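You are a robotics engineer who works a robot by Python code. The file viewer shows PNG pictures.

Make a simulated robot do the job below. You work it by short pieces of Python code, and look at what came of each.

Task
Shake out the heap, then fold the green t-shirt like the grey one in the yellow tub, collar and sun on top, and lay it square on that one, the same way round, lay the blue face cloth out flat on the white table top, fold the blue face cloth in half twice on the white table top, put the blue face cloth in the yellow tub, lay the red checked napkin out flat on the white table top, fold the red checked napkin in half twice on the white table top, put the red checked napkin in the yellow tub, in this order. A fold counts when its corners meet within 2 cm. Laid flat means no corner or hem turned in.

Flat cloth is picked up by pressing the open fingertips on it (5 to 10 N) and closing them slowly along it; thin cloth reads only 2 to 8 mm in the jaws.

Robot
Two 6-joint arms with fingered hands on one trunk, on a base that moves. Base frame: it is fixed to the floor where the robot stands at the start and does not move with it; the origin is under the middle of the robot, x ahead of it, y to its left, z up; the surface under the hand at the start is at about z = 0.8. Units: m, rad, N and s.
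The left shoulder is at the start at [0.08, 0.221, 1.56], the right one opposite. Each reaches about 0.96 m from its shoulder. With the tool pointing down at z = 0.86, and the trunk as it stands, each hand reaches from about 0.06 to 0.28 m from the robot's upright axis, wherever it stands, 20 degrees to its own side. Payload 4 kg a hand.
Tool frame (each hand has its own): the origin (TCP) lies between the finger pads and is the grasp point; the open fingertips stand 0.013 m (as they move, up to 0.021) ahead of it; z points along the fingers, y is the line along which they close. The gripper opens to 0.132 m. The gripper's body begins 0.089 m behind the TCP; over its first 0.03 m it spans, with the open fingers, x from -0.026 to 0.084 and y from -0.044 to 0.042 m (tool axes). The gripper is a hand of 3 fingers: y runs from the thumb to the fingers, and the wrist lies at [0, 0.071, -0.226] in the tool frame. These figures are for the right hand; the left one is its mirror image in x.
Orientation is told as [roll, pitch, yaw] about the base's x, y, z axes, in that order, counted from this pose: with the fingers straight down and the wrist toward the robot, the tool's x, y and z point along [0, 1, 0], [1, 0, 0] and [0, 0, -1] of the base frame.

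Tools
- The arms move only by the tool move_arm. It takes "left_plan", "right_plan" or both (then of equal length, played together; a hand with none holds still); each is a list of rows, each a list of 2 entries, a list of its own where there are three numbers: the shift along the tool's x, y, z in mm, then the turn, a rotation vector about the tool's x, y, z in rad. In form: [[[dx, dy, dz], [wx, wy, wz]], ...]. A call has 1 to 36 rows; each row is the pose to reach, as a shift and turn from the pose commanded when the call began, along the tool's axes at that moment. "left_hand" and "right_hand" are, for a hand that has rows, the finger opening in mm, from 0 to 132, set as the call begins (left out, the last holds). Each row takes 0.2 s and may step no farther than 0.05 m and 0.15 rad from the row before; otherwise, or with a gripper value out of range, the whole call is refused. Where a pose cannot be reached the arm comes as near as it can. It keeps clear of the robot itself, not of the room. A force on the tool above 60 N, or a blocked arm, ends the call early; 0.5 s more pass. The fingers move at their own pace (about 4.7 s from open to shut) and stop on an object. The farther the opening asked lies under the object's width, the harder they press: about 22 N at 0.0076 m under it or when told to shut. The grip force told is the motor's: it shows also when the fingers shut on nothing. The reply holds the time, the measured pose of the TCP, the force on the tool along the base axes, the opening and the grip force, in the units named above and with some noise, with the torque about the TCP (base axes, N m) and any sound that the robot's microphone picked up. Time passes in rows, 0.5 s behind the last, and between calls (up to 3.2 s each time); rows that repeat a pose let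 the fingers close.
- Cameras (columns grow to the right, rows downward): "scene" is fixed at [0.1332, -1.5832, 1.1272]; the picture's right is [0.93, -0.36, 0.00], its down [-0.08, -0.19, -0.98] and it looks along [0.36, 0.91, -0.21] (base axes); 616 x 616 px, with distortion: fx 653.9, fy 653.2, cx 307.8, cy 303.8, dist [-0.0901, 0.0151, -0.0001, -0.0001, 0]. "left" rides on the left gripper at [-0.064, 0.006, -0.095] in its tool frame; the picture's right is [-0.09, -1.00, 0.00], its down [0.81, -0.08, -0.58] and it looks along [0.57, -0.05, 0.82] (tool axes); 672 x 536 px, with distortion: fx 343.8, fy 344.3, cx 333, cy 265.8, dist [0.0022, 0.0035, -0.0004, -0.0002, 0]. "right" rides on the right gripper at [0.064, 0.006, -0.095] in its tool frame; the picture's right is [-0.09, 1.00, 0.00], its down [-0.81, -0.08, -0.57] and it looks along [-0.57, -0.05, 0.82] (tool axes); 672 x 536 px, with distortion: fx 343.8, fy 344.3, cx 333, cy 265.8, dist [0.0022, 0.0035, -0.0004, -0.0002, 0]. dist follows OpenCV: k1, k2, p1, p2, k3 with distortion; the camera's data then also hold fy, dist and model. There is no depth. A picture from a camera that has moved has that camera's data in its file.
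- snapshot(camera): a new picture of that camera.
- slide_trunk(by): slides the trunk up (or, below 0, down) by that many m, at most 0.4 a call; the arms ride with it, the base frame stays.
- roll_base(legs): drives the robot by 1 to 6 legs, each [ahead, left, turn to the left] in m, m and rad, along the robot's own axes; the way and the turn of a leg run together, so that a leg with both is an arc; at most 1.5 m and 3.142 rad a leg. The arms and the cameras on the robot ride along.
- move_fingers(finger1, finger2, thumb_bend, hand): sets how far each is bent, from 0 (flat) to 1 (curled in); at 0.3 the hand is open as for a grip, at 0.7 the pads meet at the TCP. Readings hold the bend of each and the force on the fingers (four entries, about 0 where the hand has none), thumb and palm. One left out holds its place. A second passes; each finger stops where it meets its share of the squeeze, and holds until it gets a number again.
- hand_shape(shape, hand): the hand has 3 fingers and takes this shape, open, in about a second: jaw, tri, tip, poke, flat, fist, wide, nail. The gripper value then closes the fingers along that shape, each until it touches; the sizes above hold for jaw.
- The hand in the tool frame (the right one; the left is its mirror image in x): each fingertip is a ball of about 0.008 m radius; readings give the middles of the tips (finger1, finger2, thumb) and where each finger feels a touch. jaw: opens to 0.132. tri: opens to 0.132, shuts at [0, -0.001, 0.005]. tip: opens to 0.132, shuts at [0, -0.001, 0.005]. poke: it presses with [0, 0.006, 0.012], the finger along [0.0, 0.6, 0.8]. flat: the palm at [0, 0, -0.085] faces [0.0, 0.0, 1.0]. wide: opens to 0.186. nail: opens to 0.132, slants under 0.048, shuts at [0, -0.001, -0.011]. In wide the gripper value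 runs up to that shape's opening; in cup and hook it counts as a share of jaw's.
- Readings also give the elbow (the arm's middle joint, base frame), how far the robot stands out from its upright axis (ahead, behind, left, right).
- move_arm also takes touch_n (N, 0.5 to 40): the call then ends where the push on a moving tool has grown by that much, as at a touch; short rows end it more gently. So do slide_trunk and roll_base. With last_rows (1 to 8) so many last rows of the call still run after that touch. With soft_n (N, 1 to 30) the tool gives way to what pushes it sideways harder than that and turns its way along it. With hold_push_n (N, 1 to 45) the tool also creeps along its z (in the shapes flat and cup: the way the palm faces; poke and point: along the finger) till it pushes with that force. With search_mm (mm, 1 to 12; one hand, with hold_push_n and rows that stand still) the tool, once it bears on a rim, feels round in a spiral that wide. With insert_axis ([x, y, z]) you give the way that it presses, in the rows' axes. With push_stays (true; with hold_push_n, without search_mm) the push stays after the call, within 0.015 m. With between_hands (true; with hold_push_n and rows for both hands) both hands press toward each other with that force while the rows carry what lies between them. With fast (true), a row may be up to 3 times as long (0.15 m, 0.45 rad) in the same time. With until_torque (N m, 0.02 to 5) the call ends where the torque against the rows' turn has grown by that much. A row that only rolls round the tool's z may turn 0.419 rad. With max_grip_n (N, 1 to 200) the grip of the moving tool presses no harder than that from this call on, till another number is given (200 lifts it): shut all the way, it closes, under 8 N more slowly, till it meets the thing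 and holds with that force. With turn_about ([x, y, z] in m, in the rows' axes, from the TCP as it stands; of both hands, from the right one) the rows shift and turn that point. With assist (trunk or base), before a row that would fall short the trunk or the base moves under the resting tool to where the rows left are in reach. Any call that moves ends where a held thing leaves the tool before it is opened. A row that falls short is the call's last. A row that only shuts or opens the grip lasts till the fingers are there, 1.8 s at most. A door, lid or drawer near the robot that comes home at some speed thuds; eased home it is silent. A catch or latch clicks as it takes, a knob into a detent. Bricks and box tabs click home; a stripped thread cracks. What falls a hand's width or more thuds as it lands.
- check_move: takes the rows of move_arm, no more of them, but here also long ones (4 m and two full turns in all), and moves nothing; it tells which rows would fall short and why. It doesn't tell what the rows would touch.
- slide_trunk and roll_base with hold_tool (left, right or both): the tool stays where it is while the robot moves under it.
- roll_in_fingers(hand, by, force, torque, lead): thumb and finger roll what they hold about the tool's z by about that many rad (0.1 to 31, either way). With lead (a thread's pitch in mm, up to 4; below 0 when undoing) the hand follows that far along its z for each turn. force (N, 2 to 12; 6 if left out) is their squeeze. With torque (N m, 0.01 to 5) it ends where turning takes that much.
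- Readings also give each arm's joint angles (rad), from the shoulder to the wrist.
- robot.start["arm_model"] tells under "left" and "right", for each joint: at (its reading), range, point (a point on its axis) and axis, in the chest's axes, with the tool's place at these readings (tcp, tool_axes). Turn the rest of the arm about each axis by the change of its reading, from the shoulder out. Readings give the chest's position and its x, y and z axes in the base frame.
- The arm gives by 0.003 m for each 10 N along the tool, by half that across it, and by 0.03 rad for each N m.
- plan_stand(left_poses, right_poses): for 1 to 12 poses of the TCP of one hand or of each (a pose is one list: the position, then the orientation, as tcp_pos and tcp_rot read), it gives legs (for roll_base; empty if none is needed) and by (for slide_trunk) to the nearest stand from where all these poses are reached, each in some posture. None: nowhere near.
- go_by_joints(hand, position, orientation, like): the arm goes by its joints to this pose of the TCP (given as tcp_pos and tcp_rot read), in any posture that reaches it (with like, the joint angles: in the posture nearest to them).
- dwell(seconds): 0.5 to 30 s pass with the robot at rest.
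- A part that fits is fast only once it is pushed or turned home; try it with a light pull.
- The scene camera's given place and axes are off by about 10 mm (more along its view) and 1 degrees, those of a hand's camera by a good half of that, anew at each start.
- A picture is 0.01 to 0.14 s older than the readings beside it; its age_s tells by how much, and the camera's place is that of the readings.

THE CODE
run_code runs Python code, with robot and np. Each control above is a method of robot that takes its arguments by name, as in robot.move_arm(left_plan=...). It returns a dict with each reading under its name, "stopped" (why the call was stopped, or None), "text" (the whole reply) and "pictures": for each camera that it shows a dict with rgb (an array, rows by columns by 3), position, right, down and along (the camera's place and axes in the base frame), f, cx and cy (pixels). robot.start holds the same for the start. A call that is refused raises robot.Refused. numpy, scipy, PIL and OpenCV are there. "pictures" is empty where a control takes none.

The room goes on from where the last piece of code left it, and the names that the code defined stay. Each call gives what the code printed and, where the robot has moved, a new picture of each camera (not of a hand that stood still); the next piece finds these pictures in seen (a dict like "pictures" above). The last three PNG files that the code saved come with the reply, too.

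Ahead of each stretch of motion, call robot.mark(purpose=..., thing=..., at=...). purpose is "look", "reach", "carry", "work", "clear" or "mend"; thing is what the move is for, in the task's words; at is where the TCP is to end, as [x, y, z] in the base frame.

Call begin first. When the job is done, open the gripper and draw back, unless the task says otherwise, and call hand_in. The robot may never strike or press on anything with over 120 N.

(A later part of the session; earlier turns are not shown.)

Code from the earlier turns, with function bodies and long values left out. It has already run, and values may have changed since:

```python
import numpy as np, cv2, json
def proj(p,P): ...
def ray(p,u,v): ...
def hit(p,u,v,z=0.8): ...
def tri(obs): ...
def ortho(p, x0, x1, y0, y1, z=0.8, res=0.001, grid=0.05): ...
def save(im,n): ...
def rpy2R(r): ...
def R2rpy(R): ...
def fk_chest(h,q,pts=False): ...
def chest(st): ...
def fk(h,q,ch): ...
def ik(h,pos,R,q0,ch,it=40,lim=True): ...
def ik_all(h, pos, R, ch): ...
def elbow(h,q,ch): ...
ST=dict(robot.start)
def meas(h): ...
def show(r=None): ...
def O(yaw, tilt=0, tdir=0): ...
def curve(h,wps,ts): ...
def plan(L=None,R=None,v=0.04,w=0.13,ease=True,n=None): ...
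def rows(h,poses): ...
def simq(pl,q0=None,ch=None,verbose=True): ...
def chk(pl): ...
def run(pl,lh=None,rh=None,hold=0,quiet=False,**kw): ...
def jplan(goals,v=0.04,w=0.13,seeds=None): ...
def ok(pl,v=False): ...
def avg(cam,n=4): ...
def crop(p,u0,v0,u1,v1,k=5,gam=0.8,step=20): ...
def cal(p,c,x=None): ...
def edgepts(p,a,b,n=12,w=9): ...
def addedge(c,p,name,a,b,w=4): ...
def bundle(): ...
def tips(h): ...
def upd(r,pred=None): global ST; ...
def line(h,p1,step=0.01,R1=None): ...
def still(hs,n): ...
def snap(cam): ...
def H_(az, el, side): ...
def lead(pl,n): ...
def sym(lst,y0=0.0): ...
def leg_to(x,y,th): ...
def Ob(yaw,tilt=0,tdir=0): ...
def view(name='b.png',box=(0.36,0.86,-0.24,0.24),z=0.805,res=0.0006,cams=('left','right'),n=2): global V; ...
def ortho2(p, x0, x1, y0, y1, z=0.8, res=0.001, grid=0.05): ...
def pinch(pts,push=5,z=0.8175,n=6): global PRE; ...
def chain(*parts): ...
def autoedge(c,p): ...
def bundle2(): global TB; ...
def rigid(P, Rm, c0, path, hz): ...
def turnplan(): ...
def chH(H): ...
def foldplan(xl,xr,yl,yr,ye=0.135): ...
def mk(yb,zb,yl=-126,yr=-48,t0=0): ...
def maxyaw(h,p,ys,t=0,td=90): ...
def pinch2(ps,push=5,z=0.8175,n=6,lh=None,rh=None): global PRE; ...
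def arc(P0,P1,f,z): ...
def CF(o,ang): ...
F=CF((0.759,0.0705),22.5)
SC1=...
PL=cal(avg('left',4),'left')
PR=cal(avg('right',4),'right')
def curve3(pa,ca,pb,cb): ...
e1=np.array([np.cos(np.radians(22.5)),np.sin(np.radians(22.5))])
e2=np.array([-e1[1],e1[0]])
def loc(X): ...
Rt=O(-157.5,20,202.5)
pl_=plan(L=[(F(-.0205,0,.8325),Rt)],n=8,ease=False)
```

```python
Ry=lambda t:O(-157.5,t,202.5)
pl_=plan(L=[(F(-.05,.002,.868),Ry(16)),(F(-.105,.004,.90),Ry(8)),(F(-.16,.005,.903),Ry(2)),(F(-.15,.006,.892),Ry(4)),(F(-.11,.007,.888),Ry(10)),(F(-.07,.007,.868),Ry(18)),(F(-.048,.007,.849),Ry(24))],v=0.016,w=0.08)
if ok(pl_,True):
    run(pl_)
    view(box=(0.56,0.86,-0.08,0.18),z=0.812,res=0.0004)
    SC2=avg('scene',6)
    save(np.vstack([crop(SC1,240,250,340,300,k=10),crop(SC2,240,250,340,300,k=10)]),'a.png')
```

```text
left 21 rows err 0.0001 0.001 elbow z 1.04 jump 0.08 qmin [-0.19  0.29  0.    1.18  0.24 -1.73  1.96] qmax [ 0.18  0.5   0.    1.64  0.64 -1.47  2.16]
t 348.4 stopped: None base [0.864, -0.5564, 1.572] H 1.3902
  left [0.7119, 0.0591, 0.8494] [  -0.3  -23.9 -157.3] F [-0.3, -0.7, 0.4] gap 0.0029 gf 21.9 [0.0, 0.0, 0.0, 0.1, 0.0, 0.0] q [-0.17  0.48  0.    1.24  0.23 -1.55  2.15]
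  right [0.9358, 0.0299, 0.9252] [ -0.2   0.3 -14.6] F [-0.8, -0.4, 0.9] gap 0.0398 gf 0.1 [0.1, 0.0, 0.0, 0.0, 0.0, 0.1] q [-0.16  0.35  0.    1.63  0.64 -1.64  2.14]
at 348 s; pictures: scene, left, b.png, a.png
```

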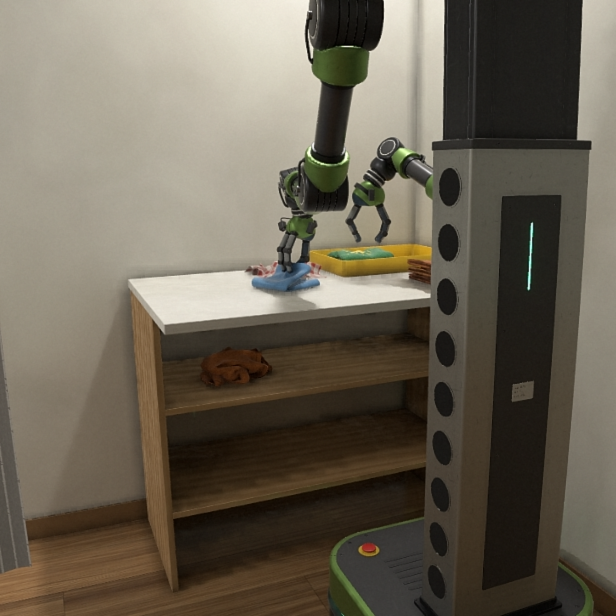

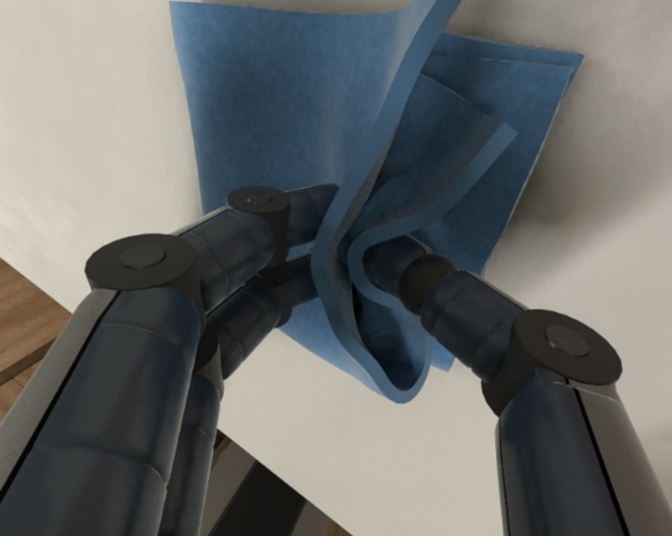

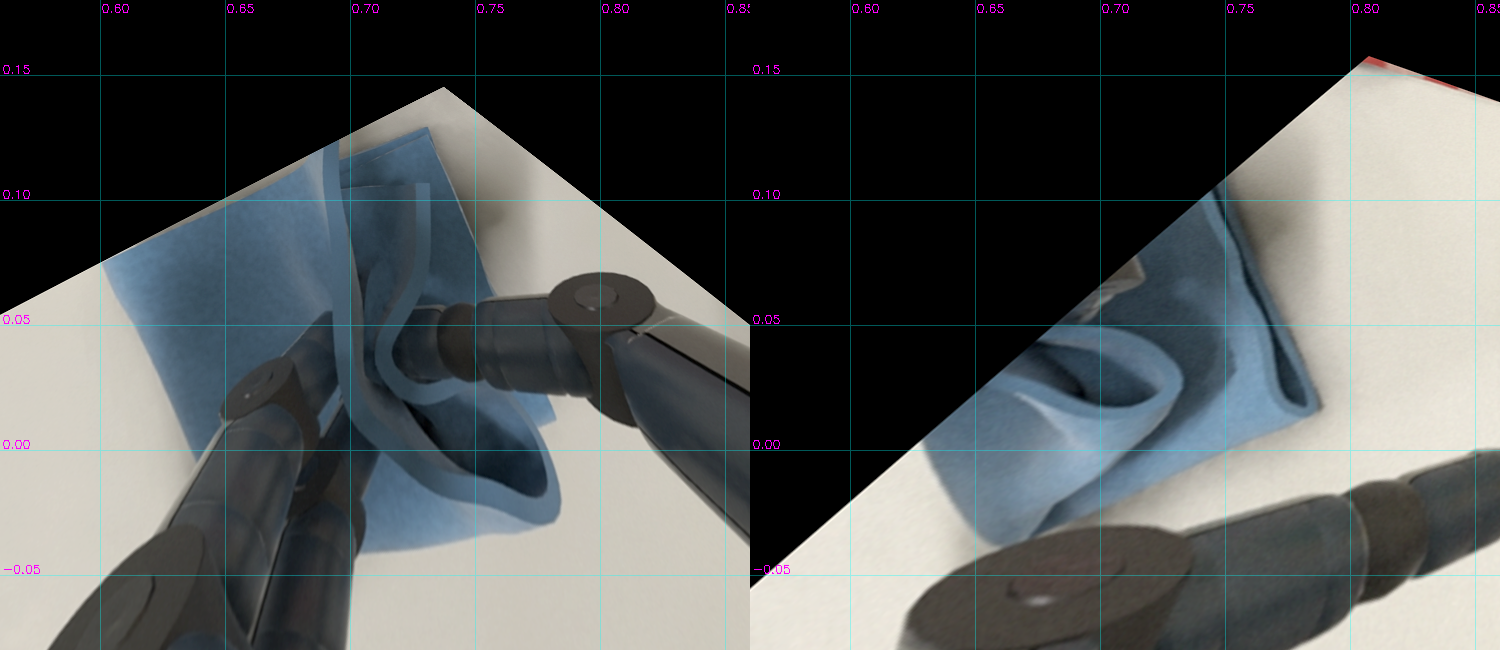

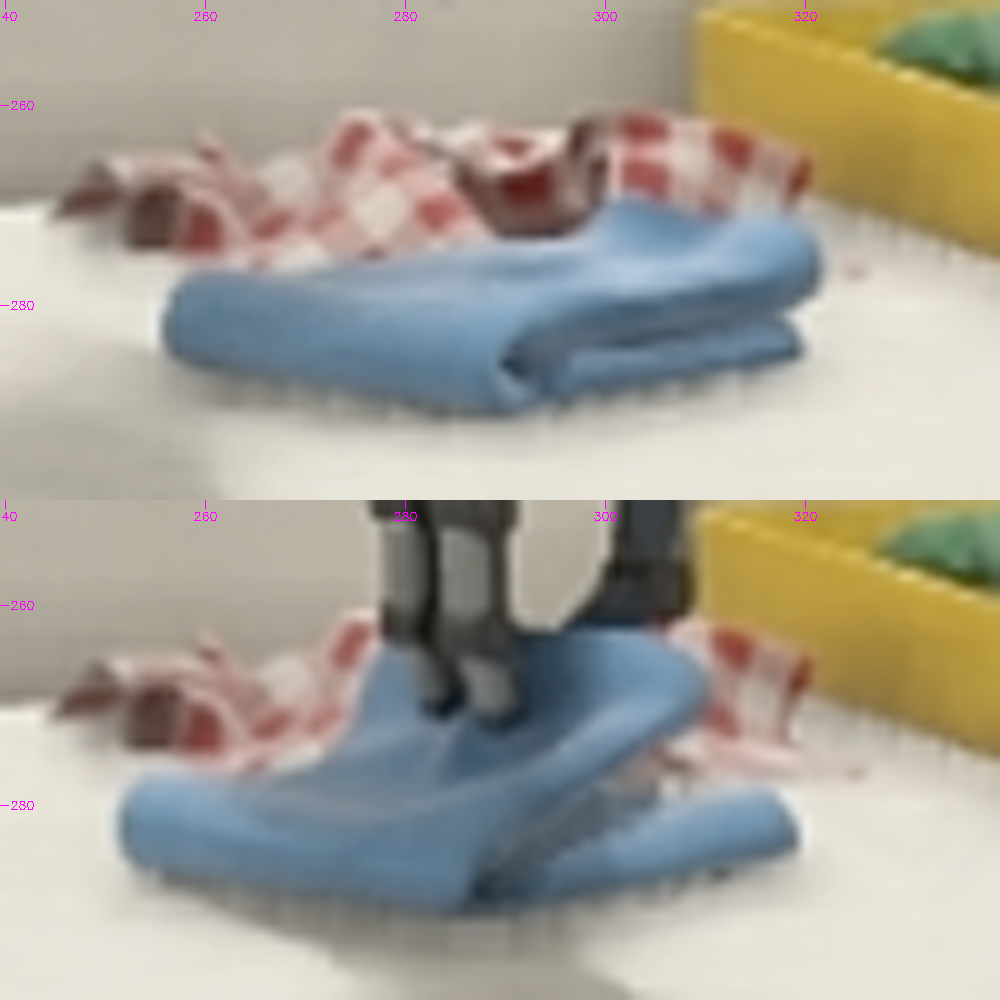

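```python
pl_=plan(L=[(F(-.038,.006,.843),Ry(28)),(F(-.033,.006,.834),Ry(32))],v=0.006,w=0.05)
if ok(pl_,True):
    run(pl_)
    view(box=(0.56,0.86,-0.08,0.18),z=0.812,res=0.0004)
    SC2=avg('scene',6)
    save(np.vstack([crop(SC1,240,250,340,300,k=10),crop(SC2,240,250,340,300,k=10)]),'a.png')
```

```text
left 6 rows err 0.0001 0.000 elbow z 1.08 jump 0.06 qmin [-0.24  0.5   0.    0.99  0.11 -1.54  2.15] qmax [-0.18  0.59  0.    1.19  0.22 -1.49  2.2 ]
t 350.0 stopped: None base [0.864, -0.5564, 1.572] H 1.3902
  left [0.7264, 0.0635, 0.8334] [ 1.000e-01 -3.200e+01 -1.574e+02] F [-0.6, 0.1, 0.5] gap 0.0029 gf 22.2 [0.1, 0.0, 0.0, 0.1, 0.0, 0.0] q [-0.24  0.57  0.    1.02  0.11 -1.5   2.21]
  right [0.9358, 0.0299, 0.9252] [ -0.2   0.3 -14.6] F [-0.6, -0.3, 1.3] gap 0.0398 gf 0.1 [0.0, 0.1, 0.0, 0.1, 0.0, 0.1] q [-0.16  0.35  0.    1.63  0.64 -1.64  2.14]
at 350 s; pictures: scene, left, b.png, a.png
```

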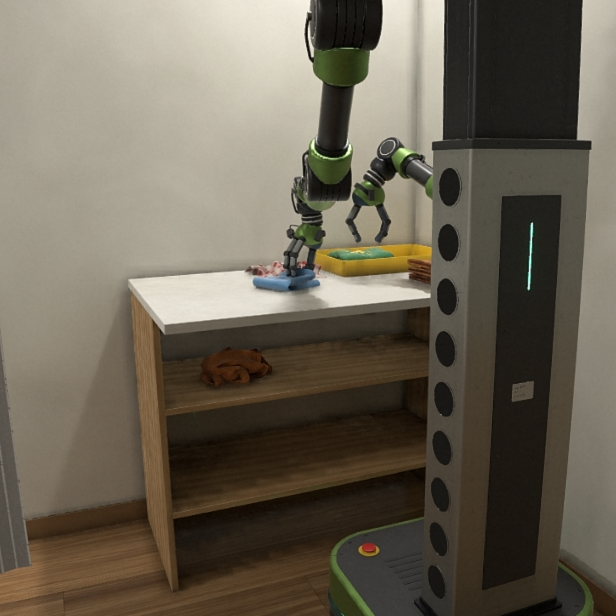

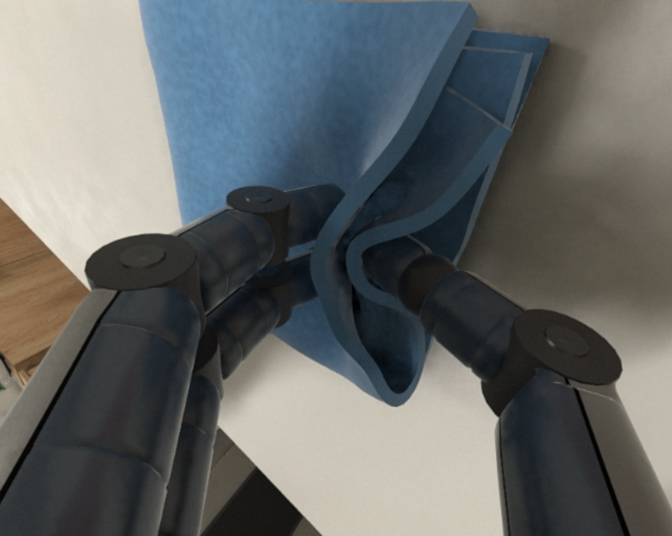

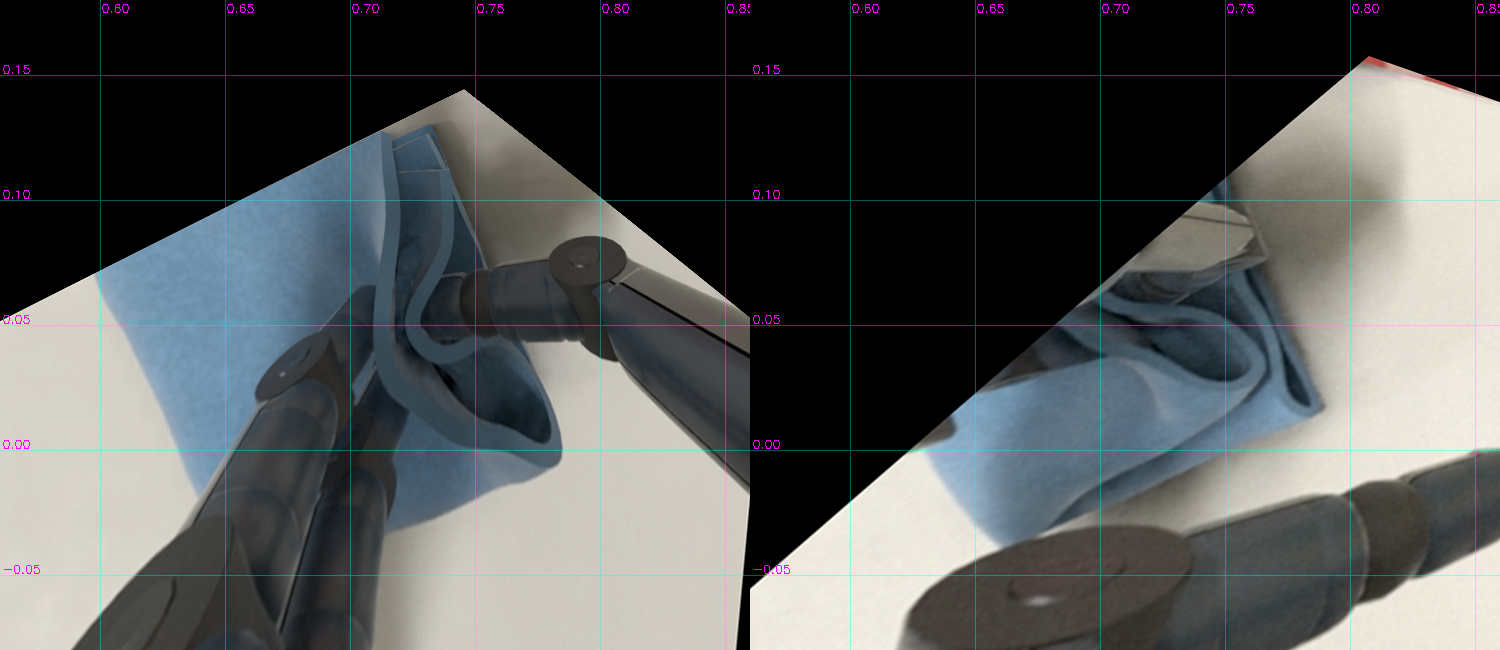

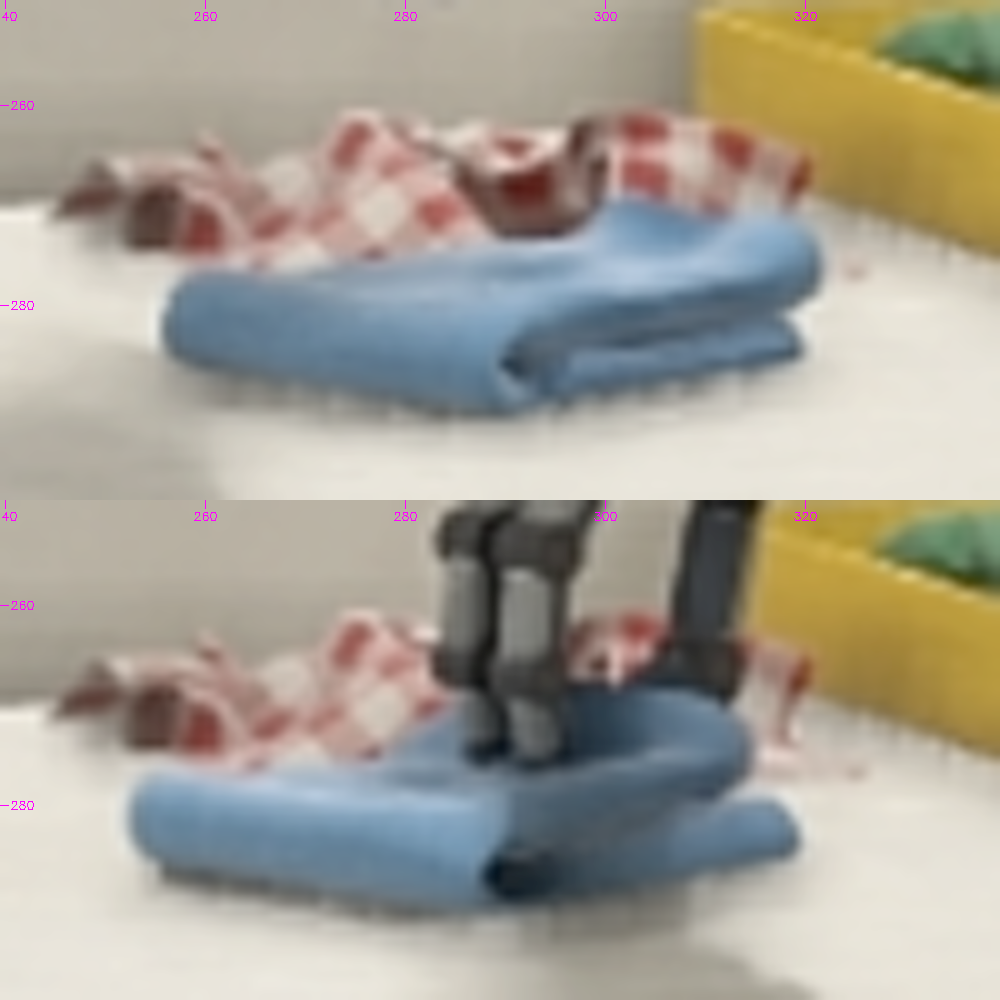

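```python
a=lambda: plan(L=[(F(-.029,.006,.835),None)],n=4,ease=False)
b=lambda: plan(L=[(F(-.008,.006,.846),Ry(29)),(F(.008,.006,.87),Ry(22)),(F(-.03,-.005,.915),Ry(3))],v=0.014,w=0.1)
pl_=chain(a,b)
if ok(pl_,True):
    robot.mark(purpose='clear',thing='blue face cloth',at=list(F(-.03,0,.915)))
    run(pl_,lh=28)
    view(box=(0.56,0.86,-0.08,0.18),z=0.812,res=0.0004)
    SC2=avg('scene',6);save(np.vstack([crop(SC1,240,250,340,300,k=10),crop(SC2,240,250,340,300,k=10)]),'a.png')
```

```text
left 14 rows err 0.0002 0.000 elbow z 1.06 jump 0.12 qmin [-0.26  0.39  0.    0.97  0.11 -1.6   2.15] qmax [-0.07  0.61  0.    1.54  0.57 -1.48  2.22]
t 353.9 stopped: None base [0.864, -0.5564, 1.572] H 1.3902
  left [0.733, 0.0542, 0.9158] [   0.    -3.  -157.9] F [0.2, 0.3, 0.4] gap 0.0266 gf 0.2 [0.0, 0.0, 0.0, 0.0, 0.0, 0.1] q [-0.07  0.38  0.    1.56  0.57 -1.61  2.15]
  right [0.9356, 0.0299, 0.9252] [ -0.2   0.3 -14.6] F [-0.5, -0.6, 1.0] gap 0.0398 gf 0.1 [0.0, 0.0, 0.1, 0.1, 0.0, 0.1] q [-0.16  0.35  0.    1.63  0.64 -1.64  2.14]
at 354 s; pictures: scene, left, b.png, a.png
```

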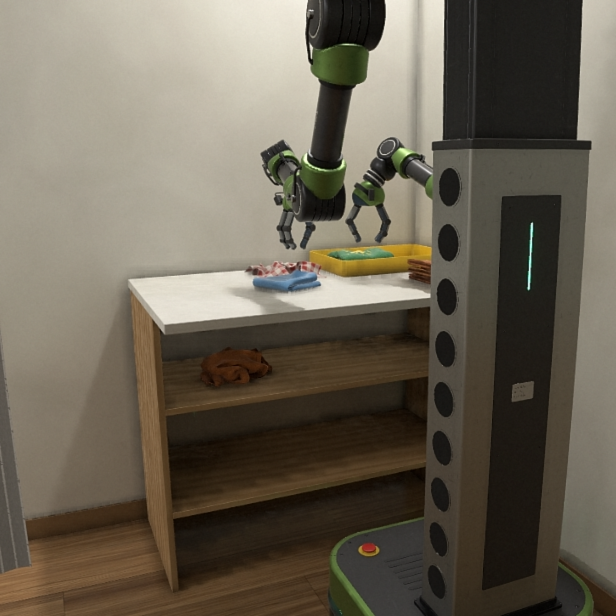

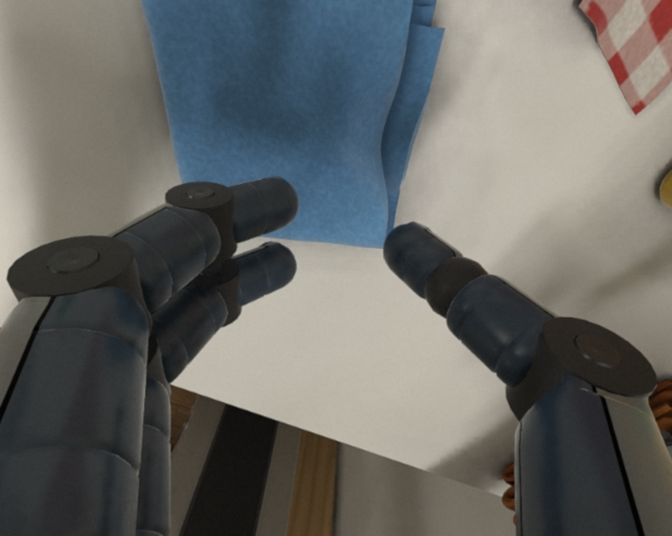

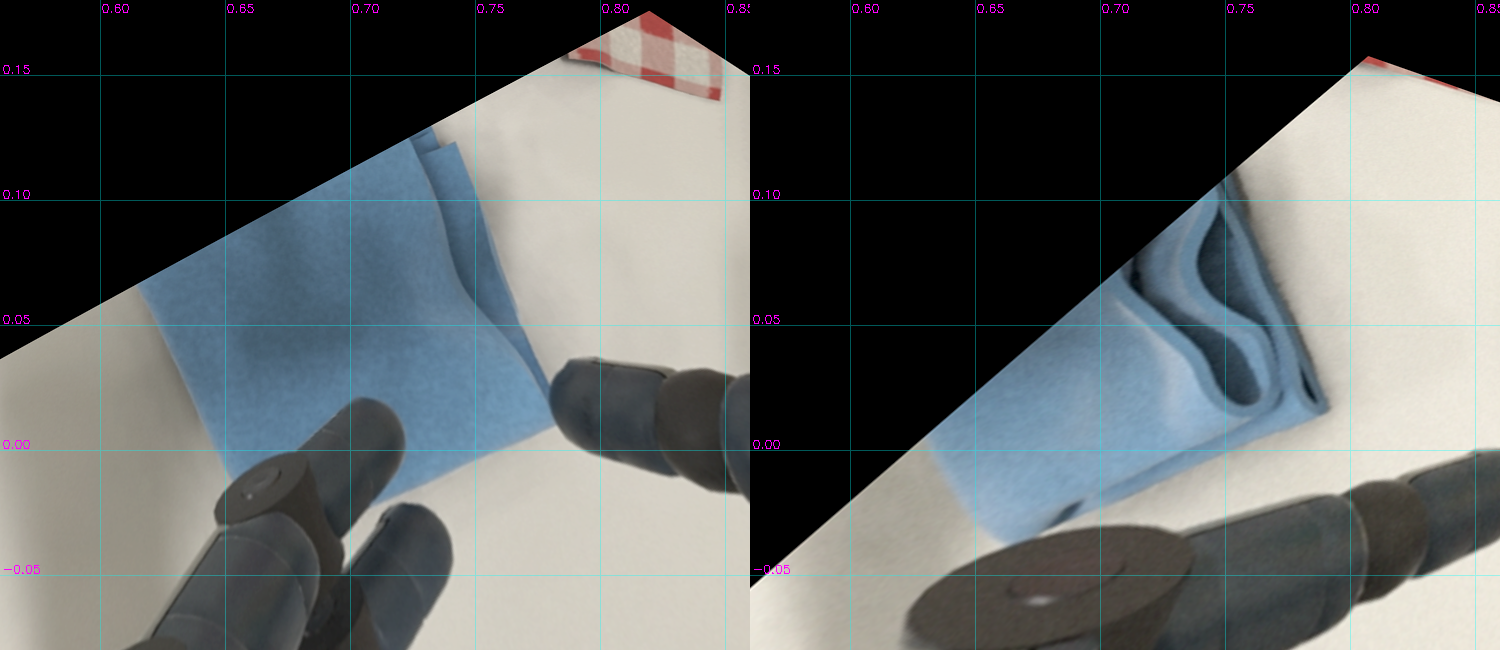

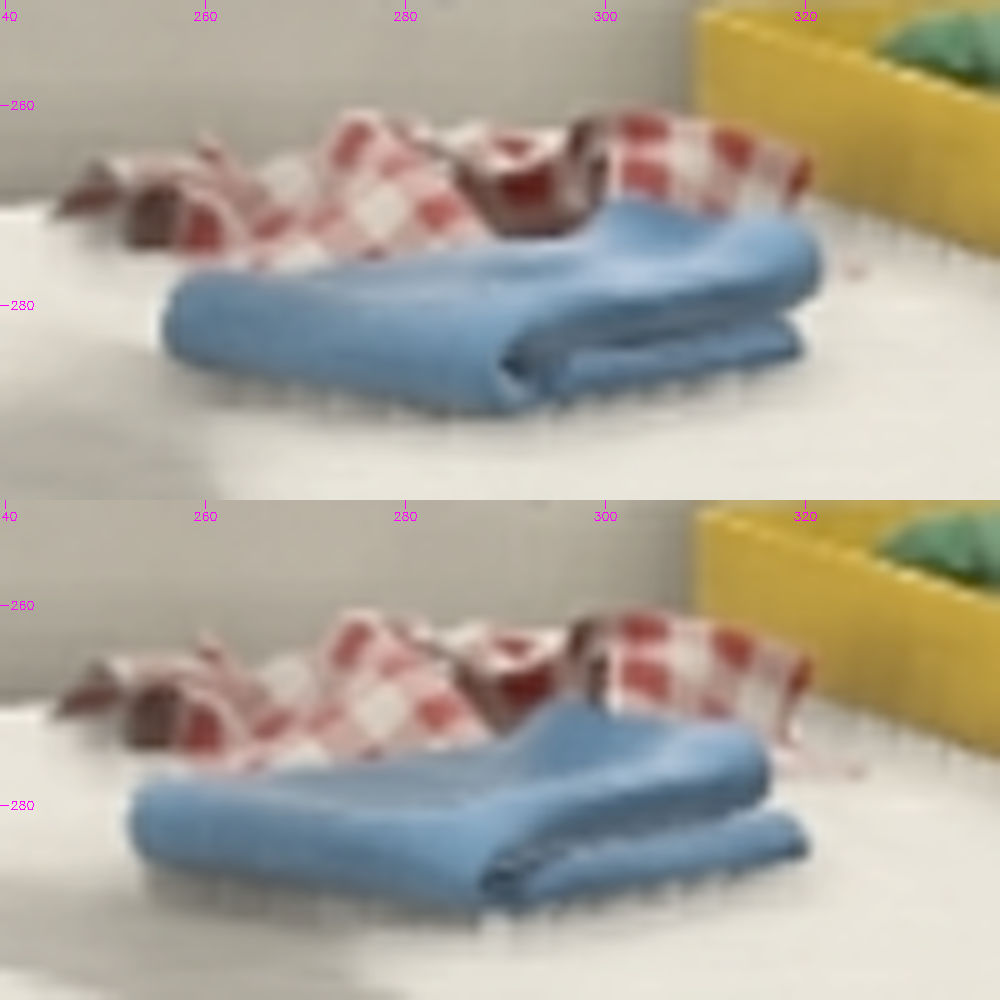

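```python
robot.mark(purpose='look',thing='blue face cloth, open corners',at=list(F(-.05,.055,.90)))
pl_=plan(L=[(F(-.05,.055,.90),Ry(0))],R=[([0.865,0.10,0.905],O(8))],v=0.02)
if ok(pl_,True):
    run(pl_)
    PL=cal(avg('left',4),'left');PR=cal(avg('right',4),'right')
    C0=np.array([0.733,0.127,0.812]);a=proj(PL,C0).astype(int);b=proj(PR,C0).astype(int);print(a,b)
    def cc(p,c,w=50,k=8):
        u0=max(0,c[0]-w);v0=max(0,c[1]-w);return crop(p,u0,v0,u0+2*w,v0+2*w,k=k,step=10)
    save(np.hstack([cc(PL,a),cc(PR,b)]),'a.png')
```

```text
left 7 rows err 0.0002 0.000 elbow z 1.06 jump 0.04 qmin [-0.06  0.4   0.    1.31  0.58 -1.6   2.01] qmax [ 0.03  0.5   0.    1.52  0.64 -1.53  2.14]
right 7 rows err 0.0000 0.000 elbow z 1.06 jump 0.11 qmin [-0.25  0.38  0.    1.03  0.64 -1.63  1.74] qmax [-0.16  0.67  0.    1.57  0.69 -1.61  2.11]
t 355.8 stopped: None base [0.864, -0.5564, 1.572] H 1.3902
  left [0.6916, 0.1016, 0.8999] [-1.000e-01 -2.000e-01 -1.574e+02] F [-0.1, -0.3, 0.6] gap 0.0266 gf 0.0 [0.0, 0.0, 0.1, 0.1, 0.1, 0.0] q [ 0.03  0.48  0.    1.35  0.64 -1.54  2.02]
  right [0.8652, 0.1, 0.9044] [-0.2  0.1  7.7] F [0.2, -0.7, 0.7] gap 0.0398 gf 0.1 [0.0, 0.1, 0.0, 0.0, 0.1, 0.1] q [-0.25  0.66  0.    1.07  0.7  -1.62  1.76]
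[436 156] [ 78 104]
at 356 s; pictures: scene, right, left, a.png
```

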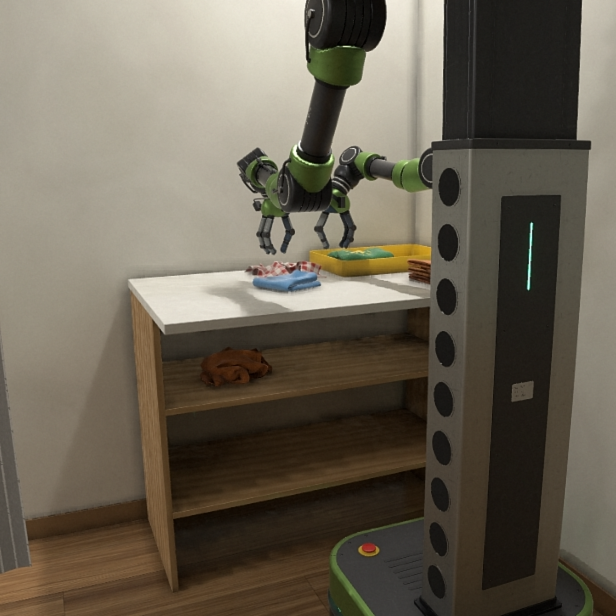

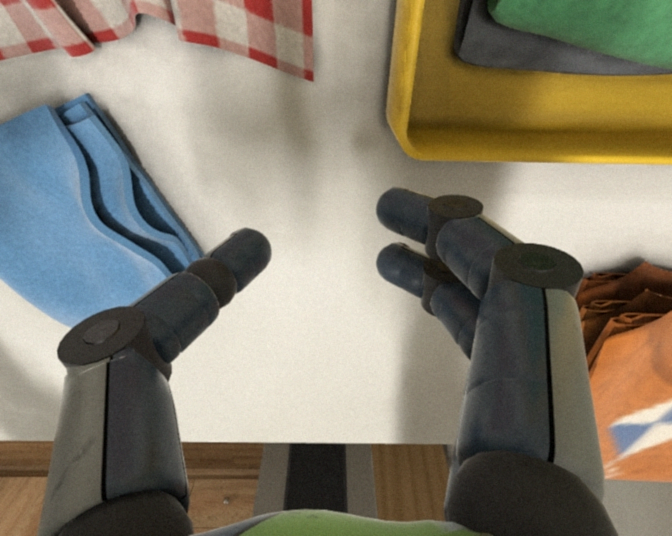

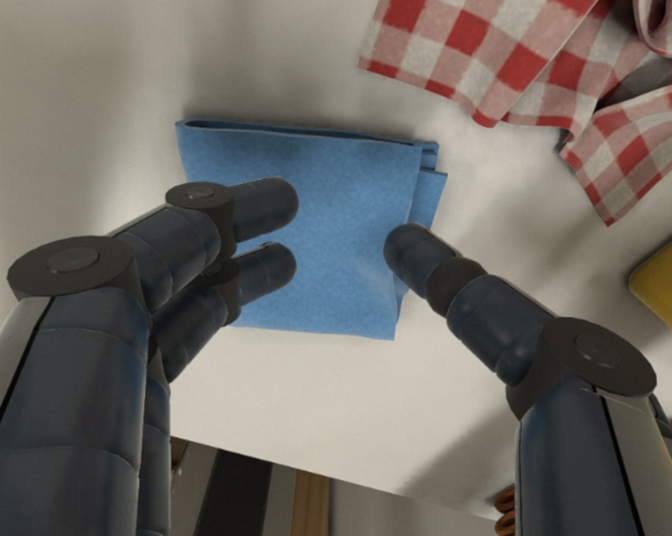

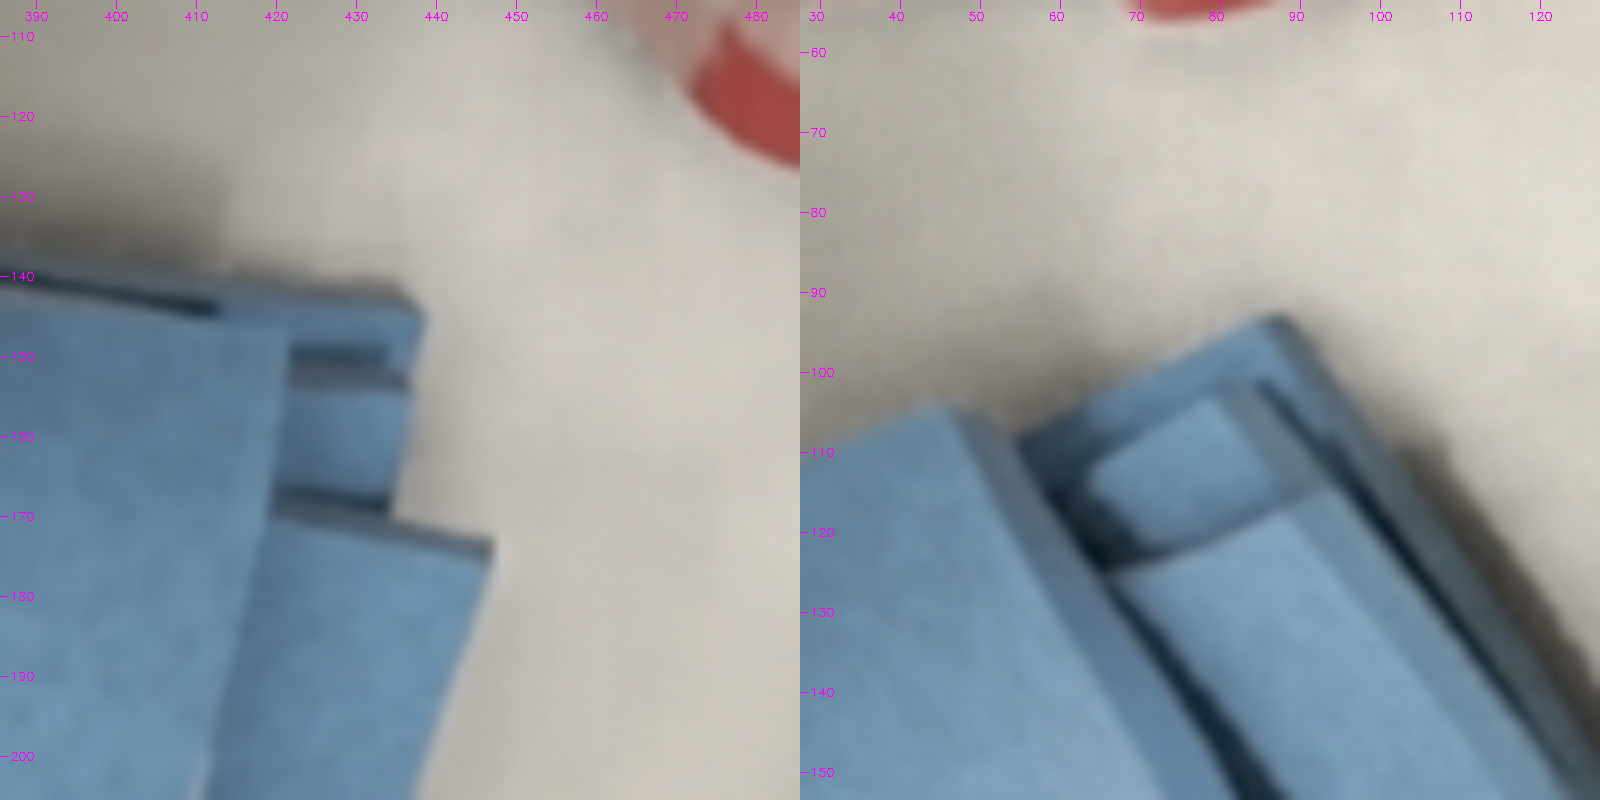

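```python
def corners(obs):
    X=[]
    for a,b in obs:
        x,e=tri([(PL,*a),(PR,*b)]);X.append(x);print(x.round(4),loc(x),e)
    X=np.array(X);D=np.linalg.norm(X[:,None]-X[None],axis=2);D2=np.linalg.norm(X[:,None,:2]-X[None,:,:2],axis=2)
    print((D*1000).round(0));print((D2*1000).round(0))
corners([((437.5,143),(87.5,93)),((436,153.5),(81,101.5)),((447,174.5),(90.5,115)),((421.5,146),(46,104))])
```

```text
[0.733  0.1312 0.8014] [-0.001  0.066  0.801] [array([-0.3,  0.5]), array([-0.3, -0.6])]
[0.7328 0.1278 0.8089] [-0.002  0.063  0.809] [array([ 0.2, -0.3]), array([0. , 0.2])]
[0.741  0.1232 0.8176] [0.004 0.056 0.818] [array([ 0.2, -0.3]), array([0. , 0.3])]
[0.7207 0.128  0.8182] [-0.013  0.068  0.818] [array([-0.3,  0.5]), array([-0.3, -0.6])]
[[ 0.  8. 20. 21.]
 [ 8.  0. 13. 15.]
 [20. 13.  0. 21.]
 [21. 15. 21.  0.]]
[[ 0.  3. 11. 13.]
 [ 3.  0.  9. 12.]
 [11.  9.  0. 21.]
 [13. 12. 21.  0.]]
at 356 s; pictures: none, as the robot has not moved
```

```python
PL0=V['left'];PR0=V['right']
save(crop(PL0,350,0,470,260,k=4),'a.png');save(crop(PR,20,80,230,300,k=5),'b.png')
```

```text
at 356 s; pictures: a.png, b.png
```

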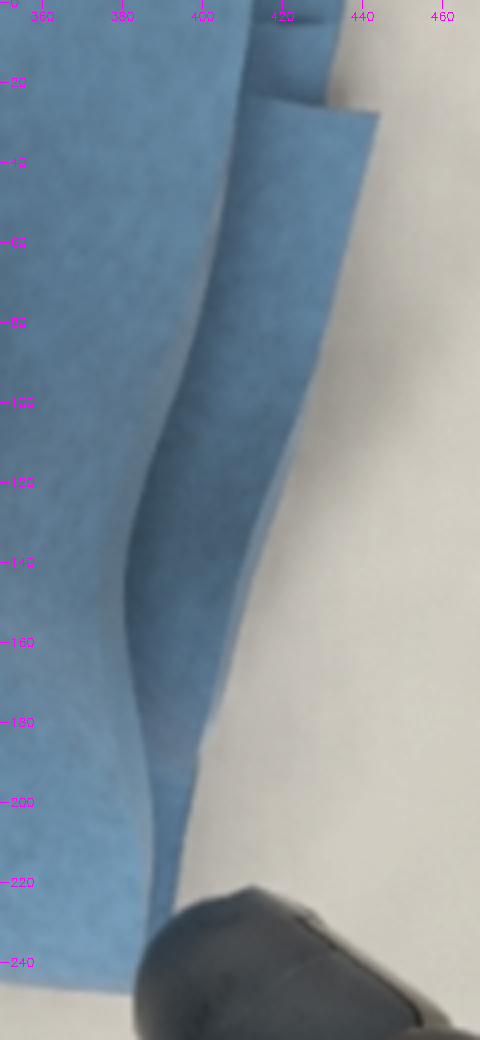

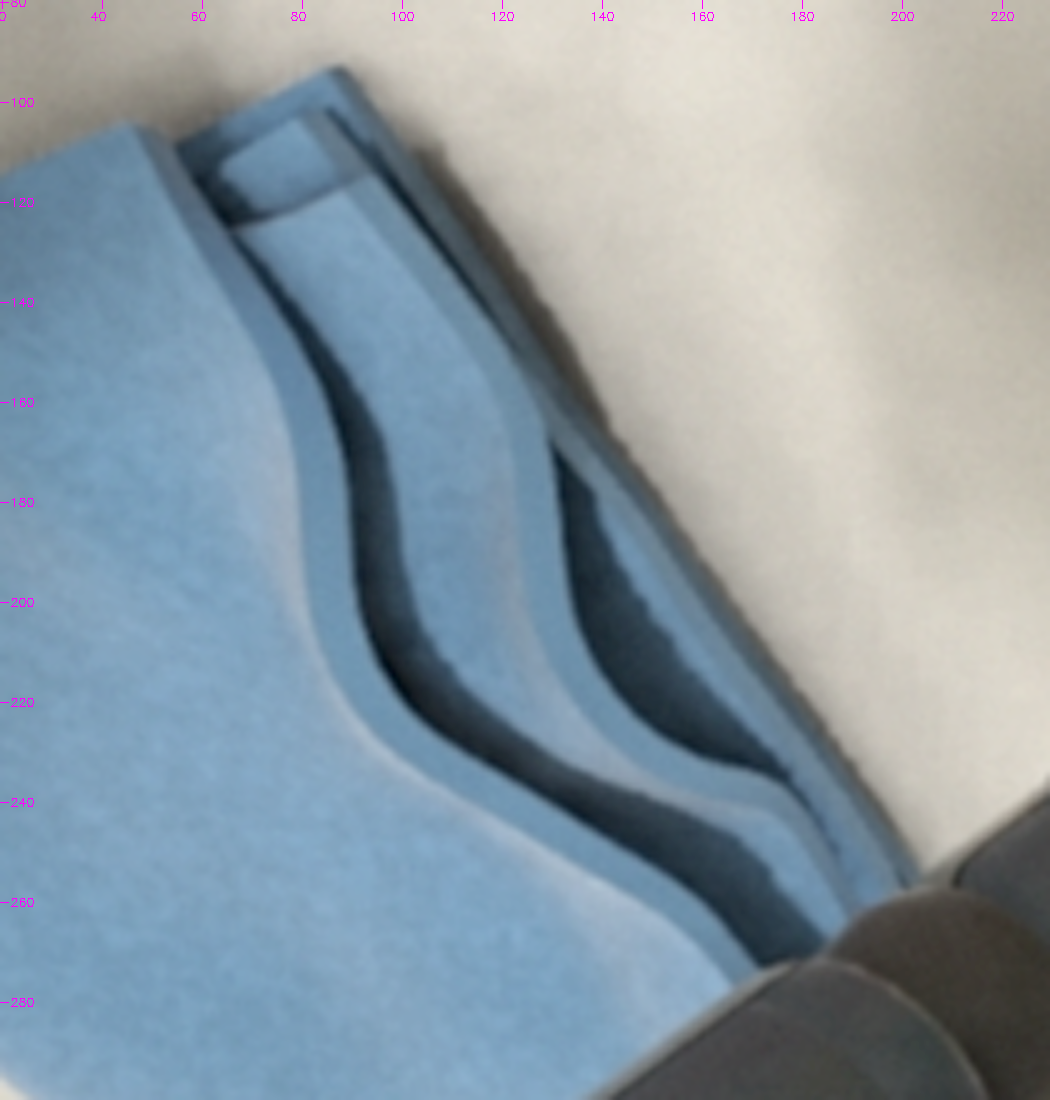

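```python
print('outer')
for d,X in curve3(PL0,[(409,20),(403,60),(395,90),(384,120),(378,150),(382,180),(386,210)],PR,[(48,105),(60,125),(75,147),(84,170),(86,200),(92,219),(110,233),(135,247),(160,263),(170,274)]): print(round(d,1),loc(X))
print('inner')
for d,X in curve3(PL0,[(441,40),(432,75),(423,110),(412,140),(403,175),(397,200)],PR,[(91,117),(108,138),(122,158),(127,180),(130,205),(140,223),(158,234),(175,241),(187,258)]): print(round(d,1),loc(X))
for p,t,td in[(F(-.003,-.02,.83),0,0),(F(-.064,-.045,.82),0,0),(F(-.064,-.045,.82),15,122),(F(-.064,-.045,.82),25,122)]:
    print(p.round(3),maxyaw('right',p,range(-85,-20),t,td))
```

```text
outer
0.2 [-0.013  0.057  0.82 ]
0.4 [-0.013  0.042  0.824]
0.2 [-0.015  0.03   0.83 ]
0.1 [-0.018  0.019  0.837]
0.4 [-0.018  0.005  0.839]
0.3 [-0.013 -0.01   0.837]
0.3 [-0.008 -0.027  0.834]
inner
0.4 [0.003 0.051 0.817]
0.4 [0.003 0.037 0.816]
0.4 [0.002 0.022 0.822]
0.3 [-0.002  0.01   0.829]
0.3 [-0.002 -0.009  0.828]
0.4 [-0.    -0.027  0.818]
[0.764 0.051 0.83 ] -51
[0.717 0.004 0.82 ] -45
[0.717 0.004 0.82 ] -46
[0.717 0.004 0.82 ] -47
at 356 s; pictures: none, as the robot has not moved
```

```python
robot.mark(purpose='reach',thing='blue face cloth, smooth the fold',at=list(F(-.005,-.02,.85)))
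r=robot.roll_base(legs=[leg_to(0.675,-0.545,90)]);upd(r);show()
for p,t,td in[(F(-.005,-.02,.83),0,0),(F(-.064,-.045,.82),0,0),(F(-.064,-.045,.82),15,112)]:
    print(p.round(3),maxyaw('right',p,range(-95,-20),t,td))
```

```text
t 358.3 stopped: None base [0.6708, -0.5448, 1.567] H 1.3902
  left [0.5008, 0.1145, 0.8999] [-1.000e-01 -3.000e-01 -1.575e+02] F [-0.3, 0.2, 0.8] gap 0.0266 gf 0.0 [0.0, 0.0, 0.0, 0.1, 0.0, 0.0] q [ 0.03  0.48  0.    1.35  0.64 -1.54  2.02]
  right [0.6751, 0.1128, 0.9043] [-0.2  0.2  7.5] F [-0.5, -1.2, 0.8] gap 0.0398 gf 0.1 [0.1, 0.0, 0.1, 0.0, 0.1, 0.1] q [-0.25  0.66  0.    1.07  0.7  -1.62  1.76]
[0.762 0.05  0.83 ] -67
[0.717 0.004 0.82 ] -61
[0.717 0.004 0.82 ] -63
at 358 s; pictures: scene, right, left
```

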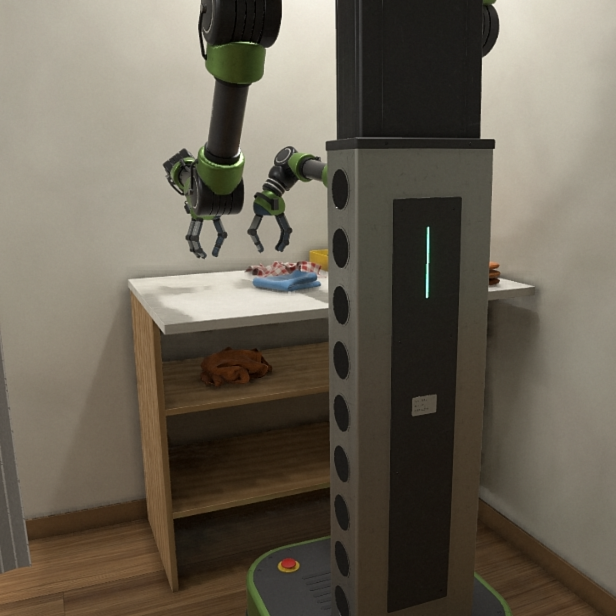

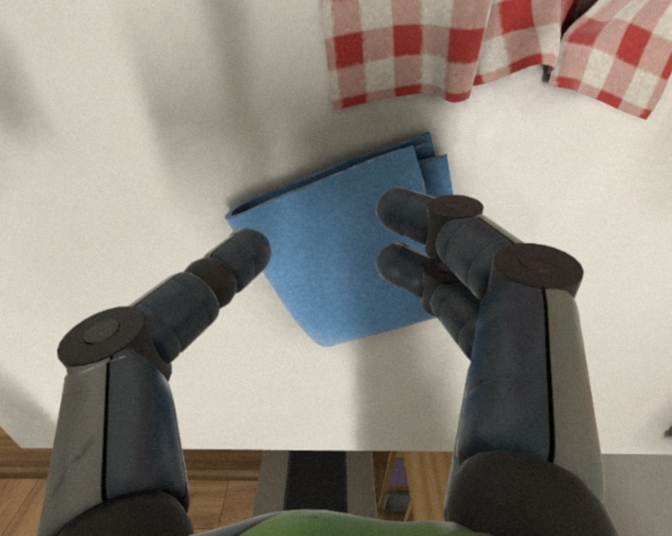

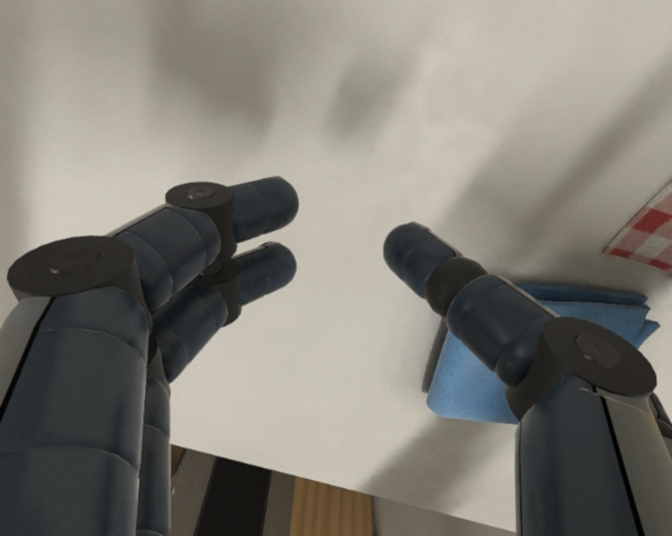

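```python
pl_=plan(R=[(F(-.02,-.01,.895),O(-50,3,-67)),(F(-.005,-.022,.868),O(-66,6,-67))],v=0.03)
if ok(pl_,True):
    run(pl_,rh=36,hold=1)
    PR=cal(avg('right',3),'right')
    im=PR['rgb'].copy()
    for X in [[0.733,0.1312,0.8014],[0.741,0.1232,0.8176],[0.7207,0.128,0.8182],F(-.018,.005,.839),F(-.002,.01,.829),F(-.002,-.009,.828),F(0,-.027,.818),F(.003,.037,.816)]:
        cv2.circle(im,tuple(int(round(x)) for x in proj(PR,np.array(X))),2,(255,0,0),-1)
    q=dict(PR);q['rgb']=im;save(crop(q,100,80,460,320,k=4),'a.png')
```

```text
right 12 rows err 0.0001 0.001 elbow z 1.04 jump 0.12 qmin [-0.24  0.3   0.    1.08  0.11 -1.59  1.8 ] qmax [-0.22  0.64  0.    1.59  0.69 -1.26  2.95]
t 361.1 stopped: None base [0.6708, -0.5448, 1.567] H 1.3902
  left [0.5005, 0.1145, 0.8998] [-1.000e-01 -2.000e-01 -1.575e+02] F [-0.2, -0.3, 1.3] gap 0.0266 gf 0.0 [0.1, 0.1, 0.0, 0.0, 0.1, 0.0] q [ 0.03  0.48  0.    1.35  0.64 -1.54  2.02]
  right [0.7621, 0.0486, 0.8685] [ -0.4  -6.  -65.8] F [-0.5, -0.3, 0.8] gap 0.0351 gf 0.1 [0.1, 0.0, 0.1, 0.0, 0.0, 0.0] q [-0.23  0.29  0.    1.57  0.12 -1.27  2.95]
at 361 s; pictures: scene, right, a.png
```

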